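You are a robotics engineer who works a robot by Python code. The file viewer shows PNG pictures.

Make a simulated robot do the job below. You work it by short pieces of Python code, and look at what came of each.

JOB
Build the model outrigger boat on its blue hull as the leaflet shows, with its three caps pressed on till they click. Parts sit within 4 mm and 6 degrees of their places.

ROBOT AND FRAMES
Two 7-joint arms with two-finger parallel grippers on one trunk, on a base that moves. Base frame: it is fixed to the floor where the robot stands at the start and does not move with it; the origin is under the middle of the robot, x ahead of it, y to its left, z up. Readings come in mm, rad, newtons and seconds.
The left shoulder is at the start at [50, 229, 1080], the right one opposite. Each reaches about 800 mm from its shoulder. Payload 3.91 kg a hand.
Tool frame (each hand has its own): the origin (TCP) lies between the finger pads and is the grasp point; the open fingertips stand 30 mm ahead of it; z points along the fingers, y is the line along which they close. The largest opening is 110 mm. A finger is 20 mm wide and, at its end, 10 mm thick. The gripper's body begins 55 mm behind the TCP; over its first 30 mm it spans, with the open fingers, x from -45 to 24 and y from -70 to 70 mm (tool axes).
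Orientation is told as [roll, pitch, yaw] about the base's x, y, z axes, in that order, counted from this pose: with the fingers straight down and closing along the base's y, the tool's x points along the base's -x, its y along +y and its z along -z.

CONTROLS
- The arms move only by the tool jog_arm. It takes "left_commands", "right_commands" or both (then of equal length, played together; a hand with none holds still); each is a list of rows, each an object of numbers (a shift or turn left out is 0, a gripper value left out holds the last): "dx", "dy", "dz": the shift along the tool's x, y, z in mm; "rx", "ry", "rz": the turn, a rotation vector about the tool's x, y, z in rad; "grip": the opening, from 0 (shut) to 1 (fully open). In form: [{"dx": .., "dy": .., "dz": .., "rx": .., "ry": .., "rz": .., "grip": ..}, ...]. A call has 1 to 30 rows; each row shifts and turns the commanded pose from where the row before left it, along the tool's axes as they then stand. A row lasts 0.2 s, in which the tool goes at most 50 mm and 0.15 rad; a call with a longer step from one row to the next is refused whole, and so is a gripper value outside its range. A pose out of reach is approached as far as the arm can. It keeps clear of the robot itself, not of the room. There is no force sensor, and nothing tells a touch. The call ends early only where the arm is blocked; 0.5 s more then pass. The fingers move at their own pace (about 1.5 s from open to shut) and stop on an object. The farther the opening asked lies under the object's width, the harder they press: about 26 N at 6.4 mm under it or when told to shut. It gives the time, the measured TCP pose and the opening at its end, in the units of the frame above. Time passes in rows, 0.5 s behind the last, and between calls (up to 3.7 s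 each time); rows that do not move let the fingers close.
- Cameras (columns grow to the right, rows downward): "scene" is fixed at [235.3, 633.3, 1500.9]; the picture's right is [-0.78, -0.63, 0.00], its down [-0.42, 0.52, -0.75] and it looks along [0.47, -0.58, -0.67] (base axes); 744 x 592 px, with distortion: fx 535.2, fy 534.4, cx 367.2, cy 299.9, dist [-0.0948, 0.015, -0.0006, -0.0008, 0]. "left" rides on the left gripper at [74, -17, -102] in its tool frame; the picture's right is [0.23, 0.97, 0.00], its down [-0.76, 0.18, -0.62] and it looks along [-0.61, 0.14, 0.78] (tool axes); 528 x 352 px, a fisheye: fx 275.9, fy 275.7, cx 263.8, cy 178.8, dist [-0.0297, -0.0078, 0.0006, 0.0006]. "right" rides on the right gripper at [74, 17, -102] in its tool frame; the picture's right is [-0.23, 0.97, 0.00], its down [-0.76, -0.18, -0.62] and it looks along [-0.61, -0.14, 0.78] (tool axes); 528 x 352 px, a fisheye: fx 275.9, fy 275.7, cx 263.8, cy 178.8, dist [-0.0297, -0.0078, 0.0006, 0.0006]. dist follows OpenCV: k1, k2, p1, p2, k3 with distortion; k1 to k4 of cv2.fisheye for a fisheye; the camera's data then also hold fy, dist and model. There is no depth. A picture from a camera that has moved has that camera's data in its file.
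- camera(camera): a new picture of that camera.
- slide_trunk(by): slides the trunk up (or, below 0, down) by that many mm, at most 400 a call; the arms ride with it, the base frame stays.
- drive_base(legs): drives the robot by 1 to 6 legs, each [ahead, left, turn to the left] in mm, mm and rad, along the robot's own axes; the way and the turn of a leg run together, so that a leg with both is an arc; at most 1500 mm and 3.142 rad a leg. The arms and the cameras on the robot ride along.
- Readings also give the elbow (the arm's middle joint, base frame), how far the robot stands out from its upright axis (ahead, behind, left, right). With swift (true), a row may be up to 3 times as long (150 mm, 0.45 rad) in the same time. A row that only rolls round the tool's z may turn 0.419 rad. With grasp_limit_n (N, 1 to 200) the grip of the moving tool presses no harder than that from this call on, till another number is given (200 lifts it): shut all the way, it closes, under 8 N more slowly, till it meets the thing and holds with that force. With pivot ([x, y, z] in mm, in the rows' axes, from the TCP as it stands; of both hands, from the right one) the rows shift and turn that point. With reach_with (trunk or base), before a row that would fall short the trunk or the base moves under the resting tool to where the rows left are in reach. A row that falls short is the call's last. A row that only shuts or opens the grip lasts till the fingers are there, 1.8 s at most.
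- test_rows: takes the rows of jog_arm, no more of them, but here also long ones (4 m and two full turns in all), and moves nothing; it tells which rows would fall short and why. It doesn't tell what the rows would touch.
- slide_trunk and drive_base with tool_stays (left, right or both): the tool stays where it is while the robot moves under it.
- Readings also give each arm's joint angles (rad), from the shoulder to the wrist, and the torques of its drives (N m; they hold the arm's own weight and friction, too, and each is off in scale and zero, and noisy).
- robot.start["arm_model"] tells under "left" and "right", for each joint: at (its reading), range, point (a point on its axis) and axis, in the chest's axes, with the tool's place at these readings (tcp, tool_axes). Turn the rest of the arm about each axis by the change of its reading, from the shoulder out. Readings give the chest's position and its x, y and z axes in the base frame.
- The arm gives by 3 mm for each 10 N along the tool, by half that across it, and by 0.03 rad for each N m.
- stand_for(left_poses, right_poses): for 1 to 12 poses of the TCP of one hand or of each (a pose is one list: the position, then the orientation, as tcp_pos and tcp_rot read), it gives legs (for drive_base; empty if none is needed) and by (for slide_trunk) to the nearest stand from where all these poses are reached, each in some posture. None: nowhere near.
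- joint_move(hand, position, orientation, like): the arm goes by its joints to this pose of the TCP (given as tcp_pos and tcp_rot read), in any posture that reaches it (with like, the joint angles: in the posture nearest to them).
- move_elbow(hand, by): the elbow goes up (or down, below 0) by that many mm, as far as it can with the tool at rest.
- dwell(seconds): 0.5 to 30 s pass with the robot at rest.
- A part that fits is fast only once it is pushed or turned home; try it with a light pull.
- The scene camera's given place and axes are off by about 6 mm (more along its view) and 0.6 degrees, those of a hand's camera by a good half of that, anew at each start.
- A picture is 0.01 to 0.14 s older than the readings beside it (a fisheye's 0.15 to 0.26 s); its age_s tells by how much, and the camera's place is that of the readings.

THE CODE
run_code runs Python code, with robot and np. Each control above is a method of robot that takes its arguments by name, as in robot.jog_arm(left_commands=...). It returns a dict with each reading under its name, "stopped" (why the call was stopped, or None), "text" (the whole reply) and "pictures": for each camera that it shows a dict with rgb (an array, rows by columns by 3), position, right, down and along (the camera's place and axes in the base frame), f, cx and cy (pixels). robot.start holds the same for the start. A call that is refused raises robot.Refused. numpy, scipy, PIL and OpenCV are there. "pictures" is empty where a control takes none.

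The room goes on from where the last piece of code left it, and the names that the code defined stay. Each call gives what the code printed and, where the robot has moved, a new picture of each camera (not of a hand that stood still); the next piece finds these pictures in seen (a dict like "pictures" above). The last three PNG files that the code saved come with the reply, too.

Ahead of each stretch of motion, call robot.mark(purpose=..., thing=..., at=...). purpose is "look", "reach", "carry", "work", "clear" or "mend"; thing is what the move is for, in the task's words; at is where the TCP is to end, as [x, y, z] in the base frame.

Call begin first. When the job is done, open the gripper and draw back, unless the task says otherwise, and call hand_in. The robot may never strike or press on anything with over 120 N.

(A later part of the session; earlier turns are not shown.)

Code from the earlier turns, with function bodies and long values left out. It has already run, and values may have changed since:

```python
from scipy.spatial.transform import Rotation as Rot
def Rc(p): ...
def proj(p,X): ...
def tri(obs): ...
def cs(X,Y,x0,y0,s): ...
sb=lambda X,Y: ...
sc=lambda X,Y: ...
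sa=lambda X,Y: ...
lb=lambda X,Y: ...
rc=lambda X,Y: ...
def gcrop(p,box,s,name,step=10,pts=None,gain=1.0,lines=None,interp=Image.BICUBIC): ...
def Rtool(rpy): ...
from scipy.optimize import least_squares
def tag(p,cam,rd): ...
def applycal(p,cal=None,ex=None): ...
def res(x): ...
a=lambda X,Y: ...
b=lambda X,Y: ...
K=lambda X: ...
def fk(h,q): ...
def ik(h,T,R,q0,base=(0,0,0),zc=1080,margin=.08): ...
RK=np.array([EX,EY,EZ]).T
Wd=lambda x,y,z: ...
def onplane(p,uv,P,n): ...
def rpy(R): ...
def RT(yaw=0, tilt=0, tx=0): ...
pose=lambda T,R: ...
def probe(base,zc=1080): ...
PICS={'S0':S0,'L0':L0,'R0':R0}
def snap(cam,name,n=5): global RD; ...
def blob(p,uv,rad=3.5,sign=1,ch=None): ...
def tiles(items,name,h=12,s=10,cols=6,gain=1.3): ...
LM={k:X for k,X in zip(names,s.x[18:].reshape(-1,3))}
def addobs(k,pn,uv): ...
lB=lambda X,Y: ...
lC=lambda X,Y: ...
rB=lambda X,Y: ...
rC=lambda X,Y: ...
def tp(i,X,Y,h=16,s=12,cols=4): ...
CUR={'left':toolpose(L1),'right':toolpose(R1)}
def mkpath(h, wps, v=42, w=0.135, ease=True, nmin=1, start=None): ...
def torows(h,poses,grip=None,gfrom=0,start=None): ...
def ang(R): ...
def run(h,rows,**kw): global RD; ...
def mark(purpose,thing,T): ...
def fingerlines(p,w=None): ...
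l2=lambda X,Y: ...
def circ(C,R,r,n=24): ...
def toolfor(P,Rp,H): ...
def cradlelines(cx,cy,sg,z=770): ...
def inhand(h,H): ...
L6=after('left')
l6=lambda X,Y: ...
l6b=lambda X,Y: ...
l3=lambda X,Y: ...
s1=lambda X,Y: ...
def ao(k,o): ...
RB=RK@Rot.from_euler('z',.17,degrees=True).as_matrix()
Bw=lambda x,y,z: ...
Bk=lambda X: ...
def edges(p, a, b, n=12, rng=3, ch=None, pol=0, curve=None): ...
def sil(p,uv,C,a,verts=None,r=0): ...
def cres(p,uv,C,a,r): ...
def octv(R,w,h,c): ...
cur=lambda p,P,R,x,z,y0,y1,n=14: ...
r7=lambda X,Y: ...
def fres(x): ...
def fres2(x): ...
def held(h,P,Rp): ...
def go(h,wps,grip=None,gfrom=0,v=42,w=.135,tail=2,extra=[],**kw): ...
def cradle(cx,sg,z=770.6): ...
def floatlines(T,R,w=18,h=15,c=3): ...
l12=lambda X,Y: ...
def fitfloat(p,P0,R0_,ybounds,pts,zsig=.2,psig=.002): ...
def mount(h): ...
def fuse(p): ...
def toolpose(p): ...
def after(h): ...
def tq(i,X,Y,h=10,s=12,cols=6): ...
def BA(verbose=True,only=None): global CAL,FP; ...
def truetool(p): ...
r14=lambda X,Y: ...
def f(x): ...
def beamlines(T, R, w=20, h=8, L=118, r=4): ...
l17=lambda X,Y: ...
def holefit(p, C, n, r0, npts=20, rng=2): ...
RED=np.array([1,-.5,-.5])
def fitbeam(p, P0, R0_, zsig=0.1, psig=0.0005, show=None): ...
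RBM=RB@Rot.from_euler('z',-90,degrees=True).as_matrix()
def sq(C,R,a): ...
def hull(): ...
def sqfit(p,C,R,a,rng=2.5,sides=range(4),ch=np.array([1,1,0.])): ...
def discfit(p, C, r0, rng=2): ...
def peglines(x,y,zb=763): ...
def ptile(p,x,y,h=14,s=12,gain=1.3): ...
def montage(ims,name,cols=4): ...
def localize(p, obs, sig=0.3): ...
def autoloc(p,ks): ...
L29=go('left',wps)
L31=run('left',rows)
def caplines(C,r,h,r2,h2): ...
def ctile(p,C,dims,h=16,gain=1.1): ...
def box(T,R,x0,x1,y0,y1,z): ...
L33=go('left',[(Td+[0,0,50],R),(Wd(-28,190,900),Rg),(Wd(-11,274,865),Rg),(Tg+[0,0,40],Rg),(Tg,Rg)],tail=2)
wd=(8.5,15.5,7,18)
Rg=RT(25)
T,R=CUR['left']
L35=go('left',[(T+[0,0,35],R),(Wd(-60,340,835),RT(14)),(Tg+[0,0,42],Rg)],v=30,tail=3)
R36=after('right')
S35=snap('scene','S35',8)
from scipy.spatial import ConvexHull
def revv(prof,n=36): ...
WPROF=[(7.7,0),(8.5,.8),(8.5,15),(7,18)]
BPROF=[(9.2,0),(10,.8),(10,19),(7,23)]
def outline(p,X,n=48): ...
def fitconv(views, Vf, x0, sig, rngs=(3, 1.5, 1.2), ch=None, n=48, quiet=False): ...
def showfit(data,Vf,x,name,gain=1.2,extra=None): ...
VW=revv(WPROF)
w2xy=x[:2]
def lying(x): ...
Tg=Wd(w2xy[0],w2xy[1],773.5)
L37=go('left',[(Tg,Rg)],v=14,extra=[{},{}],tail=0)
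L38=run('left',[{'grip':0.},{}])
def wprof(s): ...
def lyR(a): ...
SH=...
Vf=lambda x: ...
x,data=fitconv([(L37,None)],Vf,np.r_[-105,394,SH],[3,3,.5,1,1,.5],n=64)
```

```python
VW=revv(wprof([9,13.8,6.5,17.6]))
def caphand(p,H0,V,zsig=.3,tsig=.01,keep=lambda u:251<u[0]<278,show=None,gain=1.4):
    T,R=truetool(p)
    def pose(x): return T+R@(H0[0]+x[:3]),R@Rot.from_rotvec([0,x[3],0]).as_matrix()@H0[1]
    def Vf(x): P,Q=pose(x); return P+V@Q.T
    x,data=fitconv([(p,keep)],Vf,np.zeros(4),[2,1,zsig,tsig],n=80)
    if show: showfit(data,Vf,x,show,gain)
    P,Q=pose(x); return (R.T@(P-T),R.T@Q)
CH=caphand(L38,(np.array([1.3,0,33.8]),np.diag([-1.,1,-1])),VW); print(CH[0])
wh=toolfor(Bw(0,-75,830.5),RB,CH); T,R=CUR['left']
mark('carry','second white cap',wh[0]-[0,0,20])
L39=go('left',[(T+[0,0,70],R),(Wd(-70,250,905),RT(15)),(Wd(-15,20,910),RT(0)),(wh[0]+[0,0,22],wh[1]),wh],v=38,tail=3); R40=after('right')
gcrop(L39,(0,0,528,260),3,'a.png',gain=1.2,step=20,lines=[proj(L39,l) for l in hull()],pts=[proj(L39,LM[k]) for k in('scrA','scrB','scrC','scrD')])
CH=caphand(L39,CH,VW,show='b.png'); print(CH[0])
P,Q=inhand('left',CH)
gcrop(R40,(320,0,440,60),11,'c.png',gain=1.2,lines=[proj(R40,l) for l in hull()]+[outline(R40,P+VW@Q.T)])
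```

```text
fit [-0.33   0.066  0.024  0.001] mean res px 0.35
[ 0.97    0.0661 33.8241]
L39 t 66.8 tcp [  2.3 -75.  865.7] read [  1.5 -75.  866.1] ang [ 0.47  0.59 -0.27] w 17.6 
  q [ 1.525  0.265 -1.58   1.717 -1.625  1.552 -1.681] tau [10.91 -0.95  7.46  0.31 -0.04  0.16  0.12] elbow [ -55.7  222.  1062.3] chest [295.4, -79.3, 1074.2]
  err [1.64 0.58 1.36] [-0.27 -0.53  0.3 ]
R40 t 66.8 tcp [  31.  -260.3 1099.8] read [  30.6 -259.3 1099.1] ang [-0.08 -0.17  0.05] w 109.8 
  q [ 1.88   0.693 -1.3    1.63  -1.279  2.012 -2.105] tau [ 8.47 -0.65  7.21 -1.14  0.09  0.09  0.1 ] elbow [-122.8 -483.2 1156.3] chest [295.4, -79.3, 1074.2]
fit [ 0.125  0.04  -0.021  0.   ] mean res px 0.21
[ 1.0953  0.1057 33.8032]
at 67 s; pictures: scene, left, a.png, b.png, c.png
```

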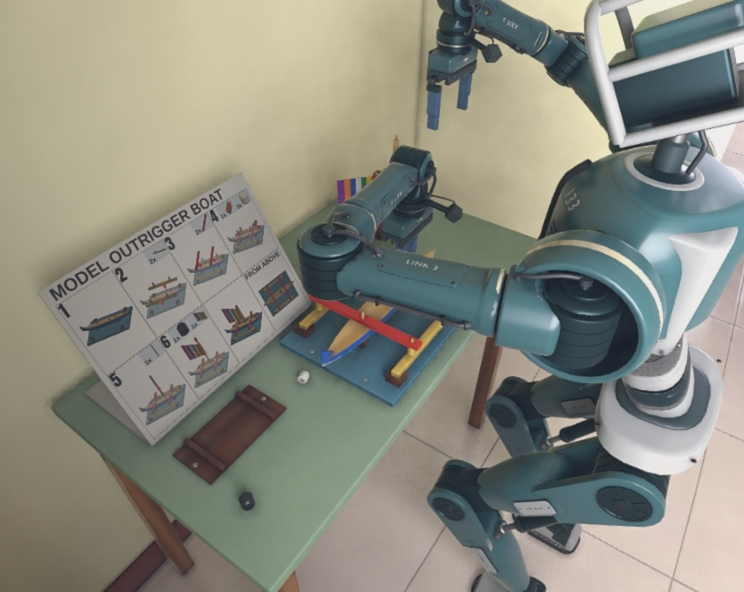

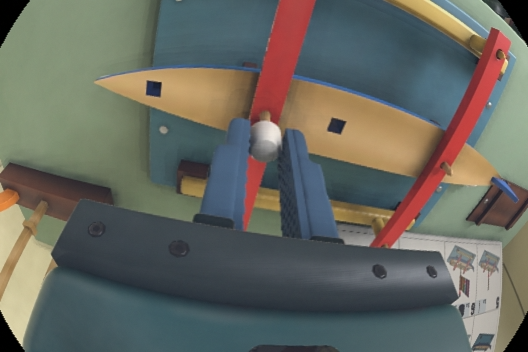

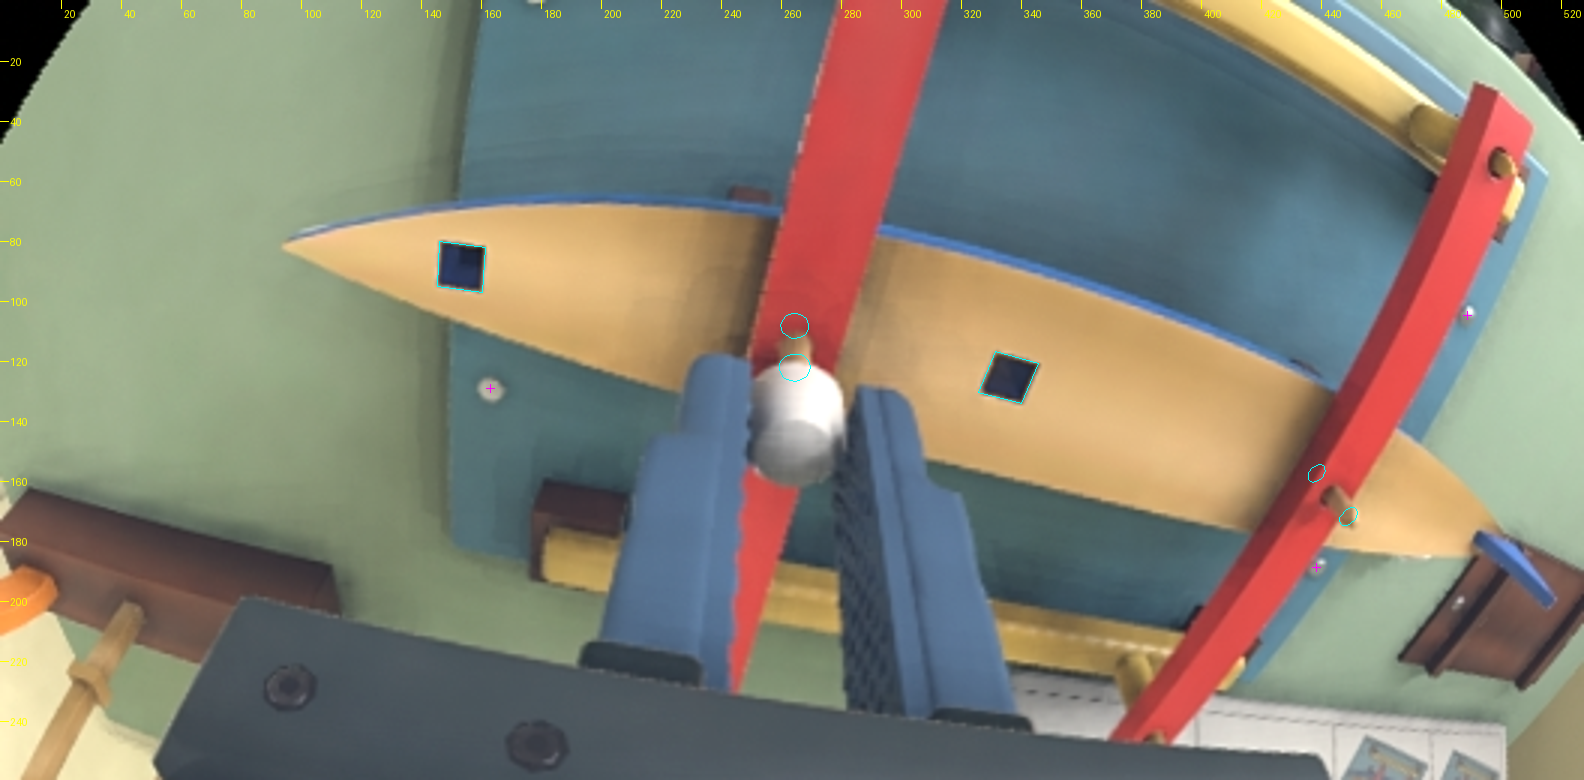

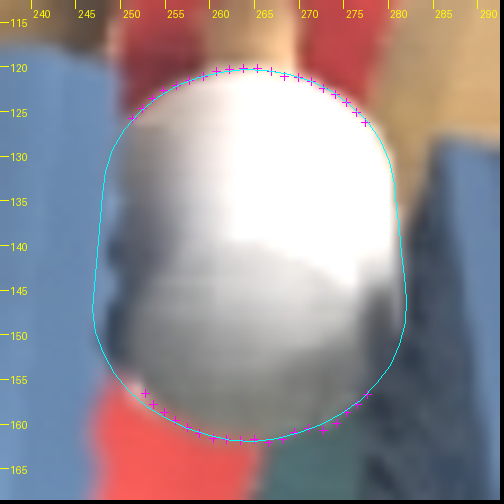

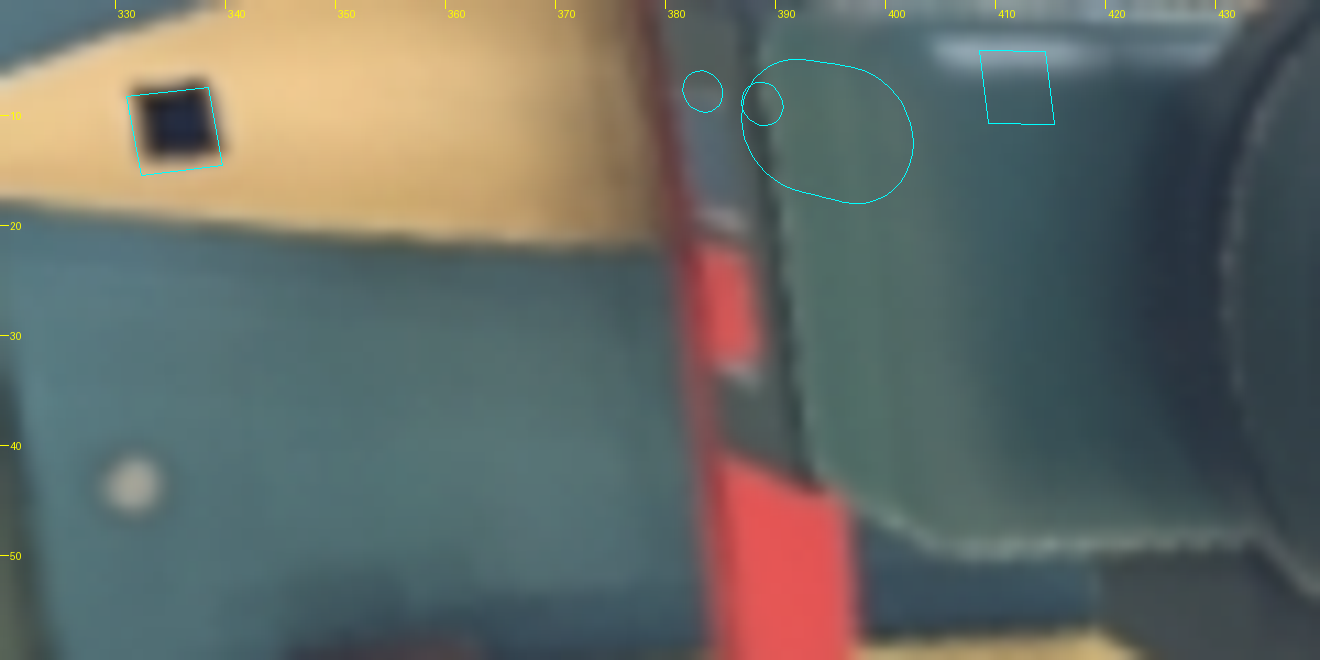

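```python
T,R=autoloc(L39,['bowhole','masthole','scrC','scrA']); P,Q=inhand('left',CH); print('cap',Bk(P),np.degrees(Rot.from_matrix(RB.T@Q).as_rotvec()))
tg=Bw(0,-75,0); d=(tg-P)*[1,1,0]*.9
w0=toolfor(np.r_[(P+d)[:2],826],RB,CH); w1=toolfor(np.r_[(P+d)[:2],810.2],RB,CH)
mark('work','second white cap',w1[0])
rows=torows('left',mkpath('left',[w0],v=2,ease=False)+mkpath('left',[w1],v=2.7,ease=False,start=w0))+[{}]*3
L41=run('left',rows); CMD=w1
T,R=autoloc(L41,['bowhole','masthole','scrC','scrA']); CH2=caphand(L41,CH,VW,zsig=.1,show='a.png'); P,Q=inhand('left',CH2); print('tool',K(T),'cmd',K(CMD[0]),'cap',Bk(P),'in hand',CH2[0])
```

```text
localize [-0.15 -0.49  0.18] [0.03 0.08 0.03] res [ 0.  -0.1 -0.4  0.2  0.1 -0.   0.7 -0.1]
localize [-0.09 -0.37 -0.04] [0.02 0.03 0.03] res [-0.  -0.1 -0.2  0.2  0.1 -0.   0.2 -0.1]
cap [  1.66 -74.84 831.8 ] [-0.2346 -0.465   0.3003]
L41 t 69.3 tcp [  1.6 -76.1 846.9] read [  1.2 -75.5 846.4] ang [ 0.04 -0.18 -0.09] w 17.6 
  q [ 1.494  0.26  -1.604  1.703 -1.649  1.527 -1.695] tau [ 9.89 -1.35  6.25  0.3  -0.1   0.05  0.12] elbow [ -54.9  219.8 1050.4] chest [295.1, -79.2, 1074.3]
localize [-0.4   0.39 -0.75] [ 0.02 -0.08  0.02] res [-0.1 -0.2  0.2  0.2  0.1 -0.  -1.  -0.1]
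localize [-0.4   0.38 -0.77] [ 0.02 -0.08  0.  ] res [-0.1 -0.2  0.1  0.3  0.1 -0.  -1.3 -0.1]
fit [-0.032 -0.113 -0.011  0.006] mean res px 0.16
tool [  1.2 -75.9 846.1] cmd [  1.  -75.6 844. ] cap [  0.26 -75.46 812.34] in hand [ 1.0629 -0.0078 33.792 ]
at 69 s; pictures: scene, left, a.png
```

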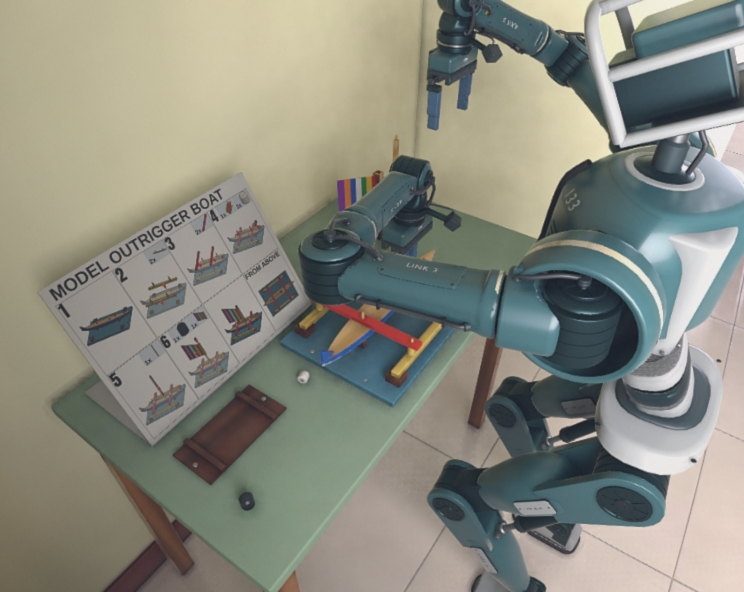

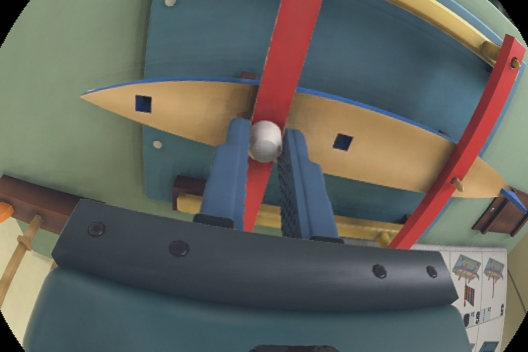

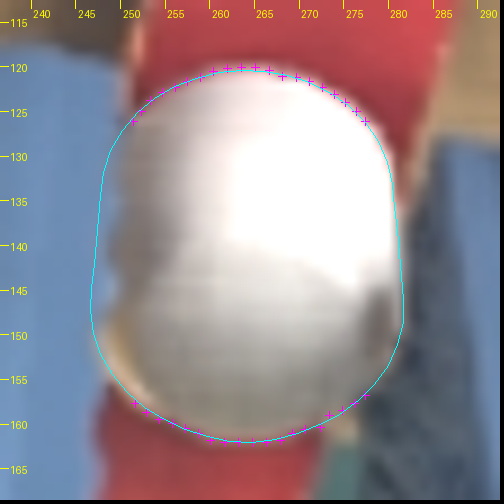

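```python
def force(p,p0):
    h=p['cam']; t,r,Pj,Ax=fk(h,p['q']); J=np.cross(Ax,t+r@[0,0,25]-Pj)/1000; d=p['tau']-p0['tau']; w=1/np.array([.5,.9,.4,.4,.06,.06,.05])
    F=np.linalg.lstsq(J*w[:,None],-d*w,rcond=None)[0]; return F.round(1),d.round(2)
print(force(L41,L39))
def nudge(h,dw,n=3,tail=3,**kw):
    T,R=CUR[h]; d=R.T@np.array(dw,float)/n
    return run(h,[dict(dx=float(d[0]),dy=float(d[1]),dz=float(d[2]))]*n+[{}]*tail,**kw)
mark('work','second white cap',CMD[0])
L42=nudge('left',[0,0,-6],n=4); zc=844-6
T,R=autoloc(L42,['bowhole','masthole','scrC']); CH2=caphand(L42,CH,VW,zsig=.1,show='a.png'); P,Q=inhand('left',CH2); print('tool',K(T),'cmd z',zc,'cap',Bk(P),'in hand',CH2[0],force(L42,L39))
```

```text
(array([-0.3,  0.5,  3.7]), array([-1.02, -0.4 , -1.21, -0.01, -0.06, -0.11,  0.  ]))
L42 t 70.8 tcp [  1.1 -75.1 845.8] read [  1.4 -75.1 845.1] ang [-0.09 -0.08 -0.01] w 17.6 
  q [ 1.491  0.26  -1.606  1.702 -1.651  1.527 -1.696] tau [ 6.76 -1.15  2.83 -0.38 -0.22 -0.53  0.19] elbow [ -53.   221.6 1047.9] chest [294.2, -79.4, 1074.7]
localize [-0.15 -0.46 -0.46] [ 0.02 -0.02  0.01] res [-0.  -0.1 -0.1  0.   0.1  0. ]
localize [-0.16 -0.46 -0.46] [ 0.01 -0.02  0.01] res [-0.  -0.1 -0.1  0.   0.1  0.1]
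fit [-0.014 -0.095 -0.014  0.006] mean res px 0.14
tool [  0.9 -75.6 845.3] cmd z 838 cap [ -0.   -75.07 811.52] in hand [ 1.0813  0.0105 33.7893] (array([-1.3,  3. , 14.9]), array([-4.15, -0.2 , -4.63, -0.69, -0.18, -0.69,  0.07]))
at 71 s; pictures: scene, a.png
```

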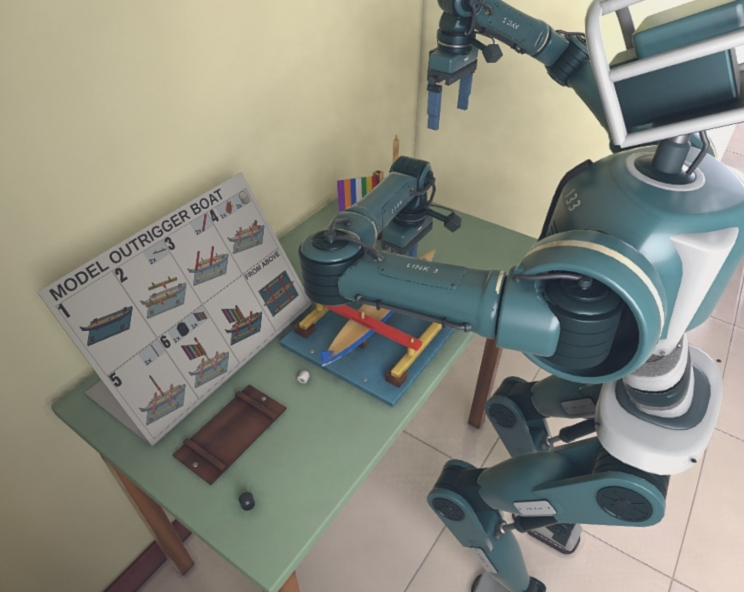

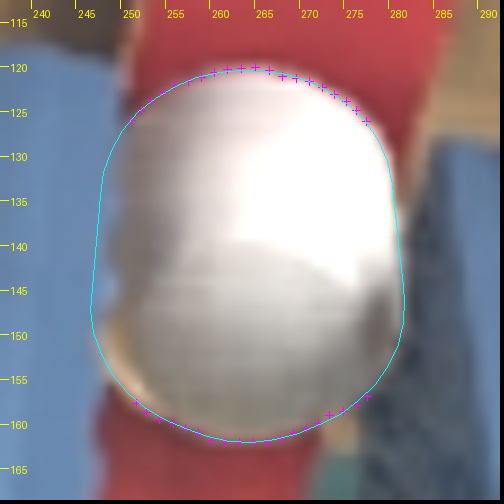

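```python
for p,yb in((L29,-75),(L31,-75),(L39,75),(L42,75)):
    P0=Bw(0,yb,810.5); sg=1 if yb<0 else -1
    # top edge far from the camera, bottom edge near it
    for nm,x,z in(('far top',sg,0),('near bottom',-sg,-9.5),('near top',-sg,0)):
        e=edges(p,0,0,curve=cur(p,P0,RBM,9*x,z,-85,-35,10),ch=RED if nm!='near top' else np.array([1,0,0.]),rng=2)
        X=np.array([Bk(v) for v in onplane(p,e,P0+RBM@[9*x,0,0],RB[:,1])]); print(p['name'],nm,'z',np.median(X[:,2]).round(2),end=' | ')
    print()
L43=nudge('left',[0,0,-6],n=4); zc-=6
T,R=autoloc(L43,['bowhole','masthole','scrC']); CH2=caphand(L43,CH,VW,zsig=.1,show='a.png'); P,Q=inhand('left',CH2); print('tool',K(T),'cmd z',zc,'cap',Bk(P),'in hand',CH2[0],force(L43,L39))
```

```text
L29 far top z 810.8 | L29 near bottom z 801.14 | L29 near top z 810.61 | 
L31 far top z 810.99 | L31 near bottom z 801.3 | L31 near top z 810.86 | 
L39 far top z 810.52 | L39 near bottom z 800.8 | L39 near top z 810.7 | 
L42 far top z 810.75 | L42 near bottom z 801.0 | L42 near top z 810.86 | 
L43 t 72.3 tcp [  1.7 -75.5 842.8] read [  1.6 -75.6 842.5] ang [-0.07  0.08 -0.09] w 17.6 
  q [ 1.485  0.26  -1.609  1.7   -1.66   1.52  -1.698] tau [ 5.27 -1.71  0.87 -0.6  -0.36 -0.67  0.18] elbow [ -55.4  219.3 1049.7] chest [293.8, -79.4, 1074.7]
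localize [-0.44 -0.19 -0.39] [0.01 0.01 0.04] res [-0.1 -0.2 -0.1  0.1  0.2  0.1]
localize [-0.44 -0.19 -0.39] [0.02 0.01 0.04] res [-0.1 -0.2 -0.1  0.1  0.2  0.1]
fit [-0.489  0.406 -0.016  0.115] mean res px 0.26
tool [  1.2 -75.6 842.4] cmd z 832 cap [  0.88 -74.67 808.62] in hand [ 0.6068  0.5121 33.7876] (array([-2. ,  3.6, 20.7]), array([-5.64, -0.76, -6.59, -0.91, -0.32, -0.83,  0.06]))
at 72 s; pictures: scene, a.png
```

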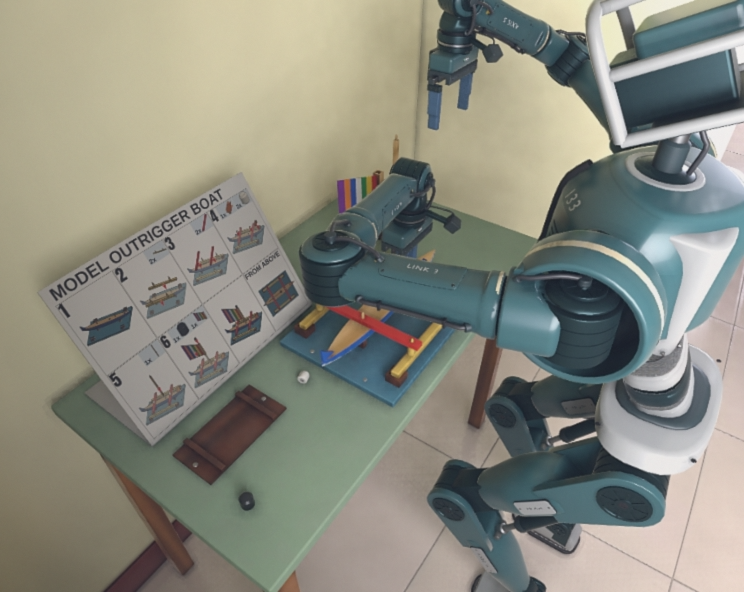

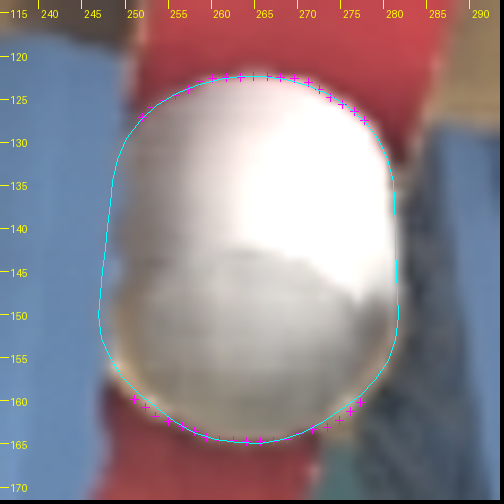

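```python
def capz(p,xy,V,z0,keep=lambda u:251<u[0]<278,show=None):
    Vf=lambda x:Bw(xy[0]+x[0],xy[1]+x[1],x[2])+V
    x,data=fitconv([(p,keep)],Vf,[0,0,z0],[.02,.5,5],n=80,quiet=True)
    if show: showfit(data,Vf,x,show,1.4)
    return x.round(2)
for p in(L41,L42,L43): print(p['name'],capz(p,(0,-75),VW,811.3))
L44=nudge('left',[0,0,13.6],n=5); zc+=13.6
T,R=autoloc(L44,['bowhole','masthole','scrC']); print('tool',K(T),'cmd z',zc,'cap',capz(L44,(0,-75),VW,812,show='a.png'),force(L44,L39))
```

```text
L41 [  0.    -0.5  812.93]
L42 [ -0.    -0.08 811.65]
L43 [ -0.    -0.04 811.76]
L44 t 74.6 tcp [  0.9 -75.9 845. ] read [ -0.  -75.6 845.1] ang [-0.04 -0.05 -0.11] w 17.6 
  q [ 1.492  0.264 -1.606  1.709 -1.653  1.525 -1.691] tau [10.42 -0.61  6.98  1.54  0.12  0.26  0.13] elbow [ -54.1  220.9 1049.2] chest [295.2, -79.4, 1073.9]
localize [0.35 0.38 0.41] [-0.02  0.03  0.05] res [-0.1 -0.   0.   0.1  0.1 -0.1]
localize [0.35 0.38 0.41] [-0.02  0.03  0.05] res [-0.1 -0.   0.   0.1  0.1 -0.1]
tool [  1.3 -75.5 845.4] cmd z 845.6 cap [ -0.     0.05 814.88] (array([ 0.9, -0.4,  0.8]), array([-0.49,  0.34, -0.48,  1.23,  0.16,  0.1 ,  0.01]))
at 75 s; pictures: scene, a.png
```

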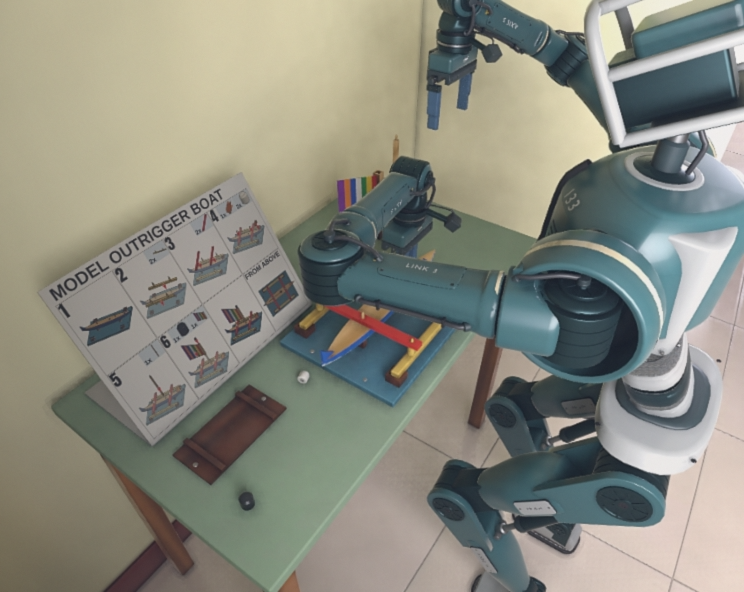

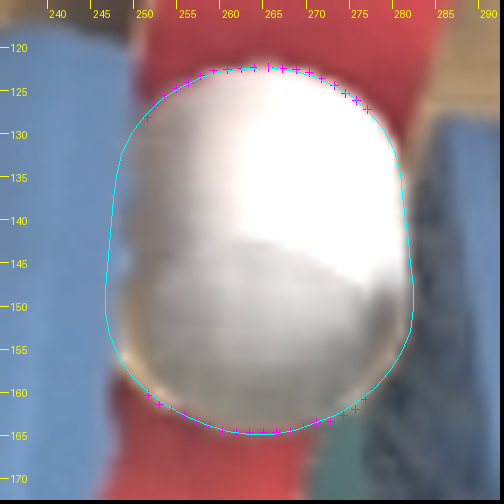

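```python
mark('work','second white cap',Wd(1,-75.5,842))
T,R=CUR['left']
def zrows(h,dz,n):
    d=CUR[h][1].T@np.array([0,0,dz])/n; return [dict(dx=float(d[0]),dy=float(d[1]),dz=float(d[2]))]*n
log=[]
def look(p,z0):
    T,R=autoloc(p,['bowhole','masthole','scrC']); c=capz(p,(0,-75),VW,z0); F=force(p,L39)[0]; log.append((round(zc,1),K(T)[2],c[2],F[2]))
p=run('left',zrows('left',9,3)+[{}]+zrows('left',-11,5)+[{}]*2); zc-=2; look(p,813)
for dz in(-1.6,-1.6,-1.6,-2):
    p=run('left',zrows('left',dz,1)+[{}]*2); zc+=dz; look(p,812)
for l in log: print(l)
```

```text
L45 t 76.9 tcp [  0.6 -75.7 843.6] read [  0.3 -76.3 843.7] ang [-0.02 -0.19 -0.11] w 17.6 
  q [ 1.489  0.26  -1.607  1.703 -1.655  1.524 -1.695] tau [10.38 -1.91  6.88 -0.18 -0.04  0.1   0.12] elbow [ -57.7  220.1 1050.7] chest [294.9, -79.4, 1074.0]
localize [ 0.28 -0.04 -0.01] [-0.02  0.01  0.05] res [-0.1 -0.1 -0.1  0.2  0.2  0. ]
localize [ 0.28 -0.04 -0.01] [-0.02  0.01  0.05] res [-0.1 -0.1 -0.1  0.2  0.2  0. ]
L46 t 77.6 tcp [  0.6 -75.8 843.5] read [  0.3 -76.4 843.6] ang [-0.02 -0.18 -0.11] w 17.6 
  q [ 1.489  0.26  -1.607  1.702 -1.655  1.524 -1.695] tau [ 9.89 -0.97  6.19  0.27 -0.11  0.1   0.1 ] elbow [ -57.7  220.1 1050.7] chest [294.8, -79.4, 1074.0]
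localize [ 0.37 -0.03 -0.02] [-0.03  0.01  0.03] res [-0.1 -0.1 -0.1  0.1  0.2  0.1]
localize [ 0.36 -0.03 -0.02] [-0.03  0.01  0.03] res [-0.1 -0.1 -0.1  0.1  0.2  0.1]
L47 t 78.3 tcp [  0.7 -75.9 843.4] read [  0.3 -76.5 843.5] ang [-0.02 -0.09 -0.13] w 17.6 
  q [ 1.487  0.26  -1.607  1.702 -1.656  1.522 -1.696] tau [ 8.29 -1.5   4.52 -0.04 -0.1  -0.08  0.19] elbow [ -57.7  220.1 1050.7] chest [295.0, -79.0, 1074.3]
localize [ 0.31 -0.06 -0.04] [-0.02  0.01  0.02] res [-0.1 -0.1 -0.1  0.1  0.2  0. ]
localize [ 0.31 -0.06 -0.04] [-0.02  0.01  0.02] res [-0.1 -0.1 -0.1  0.1  0.2  0. ]
L48 t 79.0 tcp [  1.1 -75.5 842.8] read [  0.5 -75.7 842.1] ang [-0.01 -0.01 -0.08] w 17.6 
  q [ 1.487  0.26  -1.609  1.702 -1.658  1.522 -1.696] tau [ 8.5  -1.84  4.62  0.03 -0.09 -0.4   0.11] elbow [ -57.7  220.1 1050.7] chest [295.0, -78.9, 1074.3]
localize [ 0.07 -0.08 -0.31] [0.01 0.01 0.04] res [-0.1 -0.1 -0.1  0.1  0.2 -0. ]
localize [ 0.07 -0.08 -0.31] [0.01 0.01 0.04] res [-0.1 -0.1 -0.1  0.1  0.2 -0. ]
L49 t 79.7 tcp [  1.  -75.5 842.7] read [  0.4 -75.7 842. ] ang [ 0.04  0.05 -0.08] w 17.6 
  q [ 1.487  0.26  -1.609  1.703 -1.66   1.522 -1.693] tau [ 6.97 -2.31  3.49  0.36 -0.03 -0.57  0.13] elbow [ -57.7  220.1 1050.7] chest [294.9, -78.9, 1074.3]
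localize [ 0.09 -0.06 -0.28] [-0.02  0.    0.03] res [-0.  -0.2 -0.1  0.1  0.1  0.1]
localize [ 0.09 -0.06 -0.28] [-0.02  0.    0.03] res [-0.  -0.2 -0.1  0.1  0.1  0.1]
(843.6, np.float64(843.6), np.float64(812.27), np.float64(1.9))
(842.0, np.float64(843.5), np.float64(812.43), np.float64(3.7))
(840.4, np.float64(843.4), np.float64(812.31), np.float64(8.9))
(838.8, np.float64(842.5), np.float64(811.74), np.float64(9.1))
(836.8, np.float64(842.5), np.float64(811.76), np.float64(13.2))
at 80 s; pictures: scene
```

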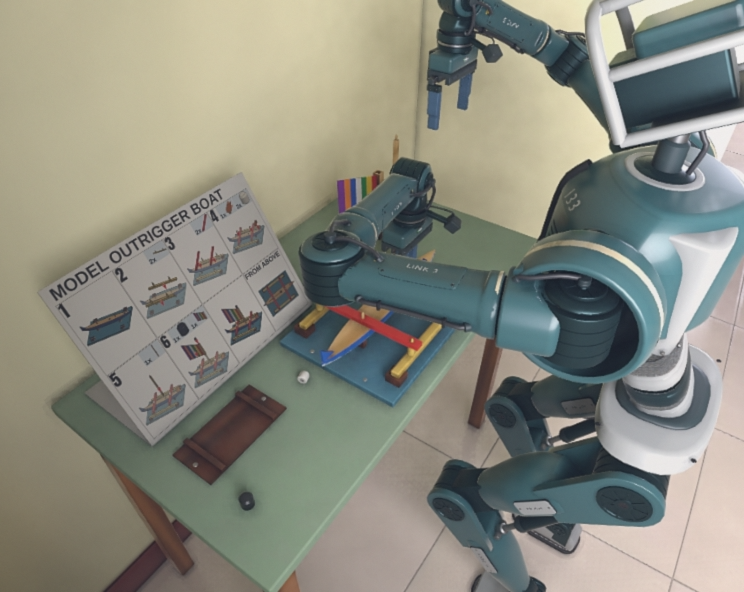

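```python
mark('work','second white cap',Wd(1,-75.5,848))
RD=robot.jog_arm(left_commands=zrows('left',5.2,2)+[{}]); zc+=5.2
rows=[{'grip':0.},{},{}]+zrows('left',6,4)+[{}]*2
p=run('left',rows,grasp_limit_n=2.5); zc+=6; L50=p
T,R=autoloc(p,['bowhole','masthole','scrC']); print('tool',K(T),'cmd z',zc,'cap',capz(p,(0,-75),VW,812,show='a.png'),force(p,L39))
gcrop(p,(230,100,310,180),11,'c.png',gain=1.5,lines=[outline(p,Bw(0,-75,811.6)+VW)])
```

```text
L50 t 82.3 tcp [  0.8 -75.1 848. ] read [  0.5 -74.9 847.2] ang [ 0.07  0.09 -0.04] w 18.1 
  q [ 1.496  0.26  -1.602  1.71  -1.651  1.531 -1.688] tau [11.29 -1.04  7.6   0.31 -0.08  0.21  0.12] elbow [ -56.1  222.  1051.3] chest [295.2, -79.9, 1074.0]
localize [-0.63 -0.83 -0.7 ] [ 0.04 -0.02  0.06] res [-0.1 -0.2 -0.1  0.1  0.2 -0. ]
localize [-0.64 -0.82 -0.69] [ 0.04 -0.02  0.06] res [-0.1 -0.2 -0.1  0.1  0.2 -0. ]
tool [  0.1 -76.  847.2] cmd z 848.0 cap [ -0.    -0.39 814.57] (array([-0.1, -0.2, -0.8]), array([ 0.38, -0.09,  0.14,  0.  , -0.04,  0.05,  0.  ]))
at 82 s; pictures: scene, left, a.png, c.png
```

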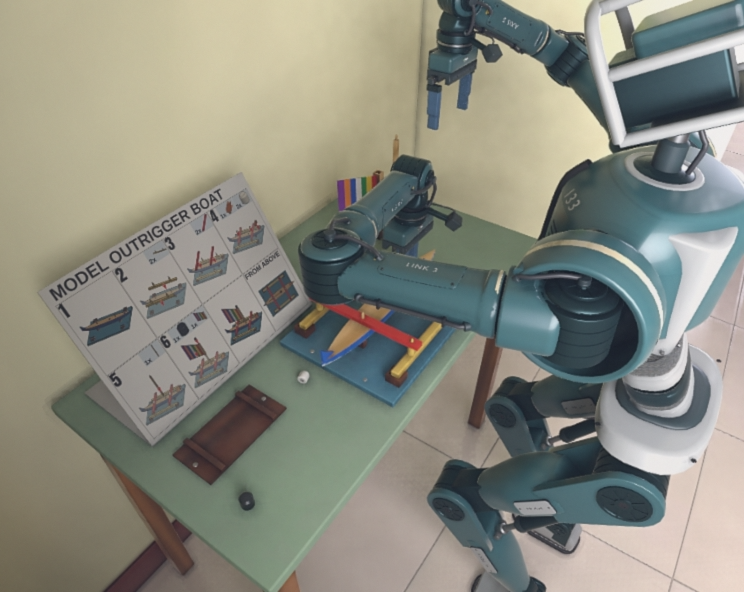

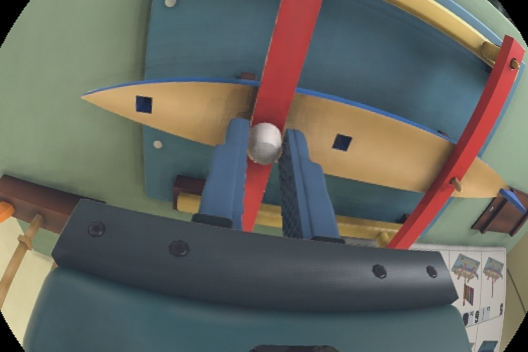

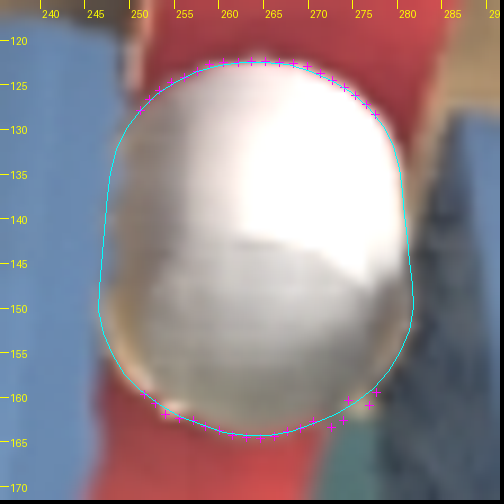

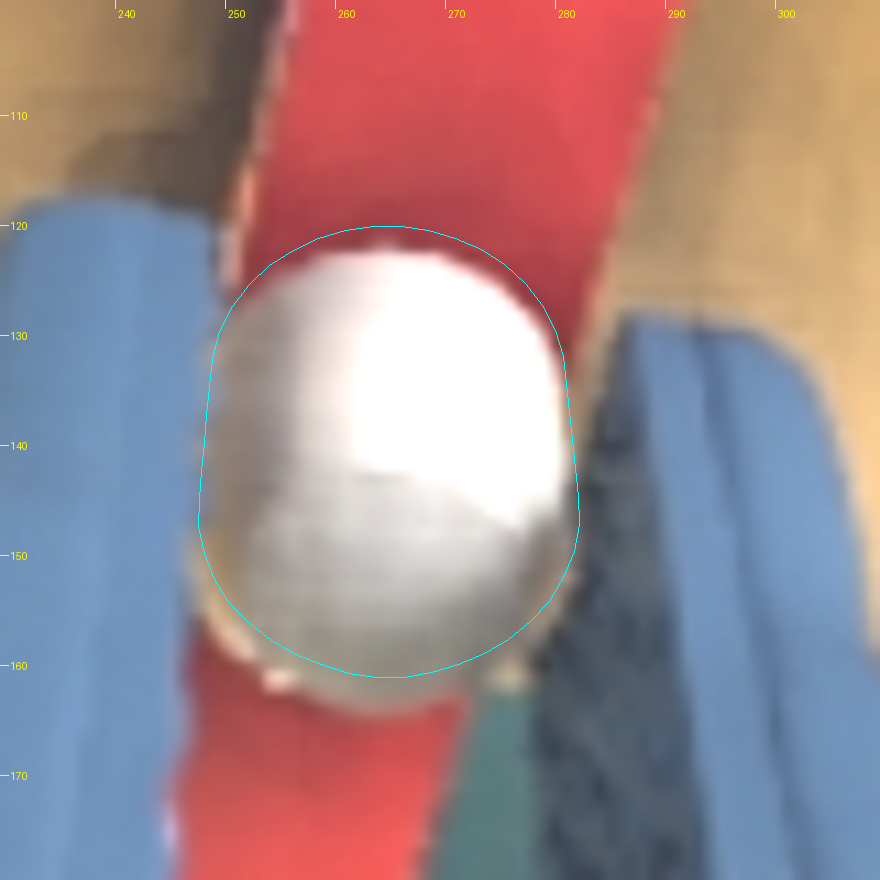

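```python
for n in ['L39','L41','L42','L43','L44','L45','L46','L47','L48','L49','L50']:
    p=PICS[n]; o=p['locobs']; e=edges(p,(261,121),(267,121),n=4,rng=3)[:,1].mean(); e2=edges(p,(261,163),(267,163),n=4,rng=3)[:,1].mean()
    print(n,o['bowhole'].round(2),o['masthole'].round(2),o['scrC'].round(2),'sep',np.linalg.norm(o['bowhole']-o['masthole']).round(2),'cap',e.round(2),e2.round(2),'z',K(truetool(p)[0]),p['w'])
ims=[gcrop(PICS[n],(240,105,290,175),7,None,gain=1.2) for n in('L41','L42','L43','L47','L49','L50')]; montage(ims,'a.png',cols=3)
montage([gcrop(L29,(40,130,75,165),14,None,gain=1.2,step=5),gcrop(L31,(28,145,63,180),14,None,gain=1.2,step=5),gcrop(L6,(400,205,440,245),12,None,gain=.9,step=5)],'b.png',cols=3)
```

```text
L39 [153.16  88.35] [336.   125.61] [163.07 129.44] sep 186.59 cap 120.28 161.85 z [  2.2 -75.3 865.6] 17.6
L41 [142.74 103.6 ] [342.22 141.88] [157.04 144.09] sep 203.12 cap 120.24 162.05 z [  1.2 -75.9 846.1] 17.6
L42 [141.5  104.56] [342.09 142.79] [156.28 144.78] sep 204.2 cap 120.27 162.06 z [  0.9 -75.6 845.3] 17.6
L43 [139.98 105.99] [343.56 144.67] [155.37 145.92] sep 207.23 cap 122.47 164.64 z [  1.2 -75.6 842.4] 17.6
L44 [141.59 103.64] [342.09 142.04] [156.21 144.23] sep 204.15 cap 122.44 164.67 z [  1.3 -75.5 845.4] 17.6
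L45 [140.83 105.76] [342.9  144.33] [155.64 146.01] sep 205.72 cap 122.45 164.64 z [  0.9 -75.7 843.6] 17.6
L46 [140.96 105.58] [343.2  144.35] [155.79 145.82] sep 205.92 cap 122.45 164.64 z [  1.  -75.8 843.5] 17.6
L47 [141.07 105.59] [343.45 144.48] [155.94 145.78] sep 206.08 cap 122.46 164.64 z [  1.  -75.9 843.4] 17.6
L48 [139.9  105.87] [343.37 144.79] [155.2  146.15] sep 207.16 cap 122.46 164.67 z [  1.2 -75.6 842.5] 17.6
L49 [139.83 105.8 ] [343.36 144.8 ] [155.2 145.7] sep 207.23 cap 122.46 164.67 z [  1.2 -75.6 842.5] 17.6
L50 [143.37 104.22] [341.56 142.26] [157.28 144.01] sep 201.81 cap 122.48 164.33 z [  0.1 -76.  847.2] 18.1
at 82 s; pictures: a.png, b.png
```

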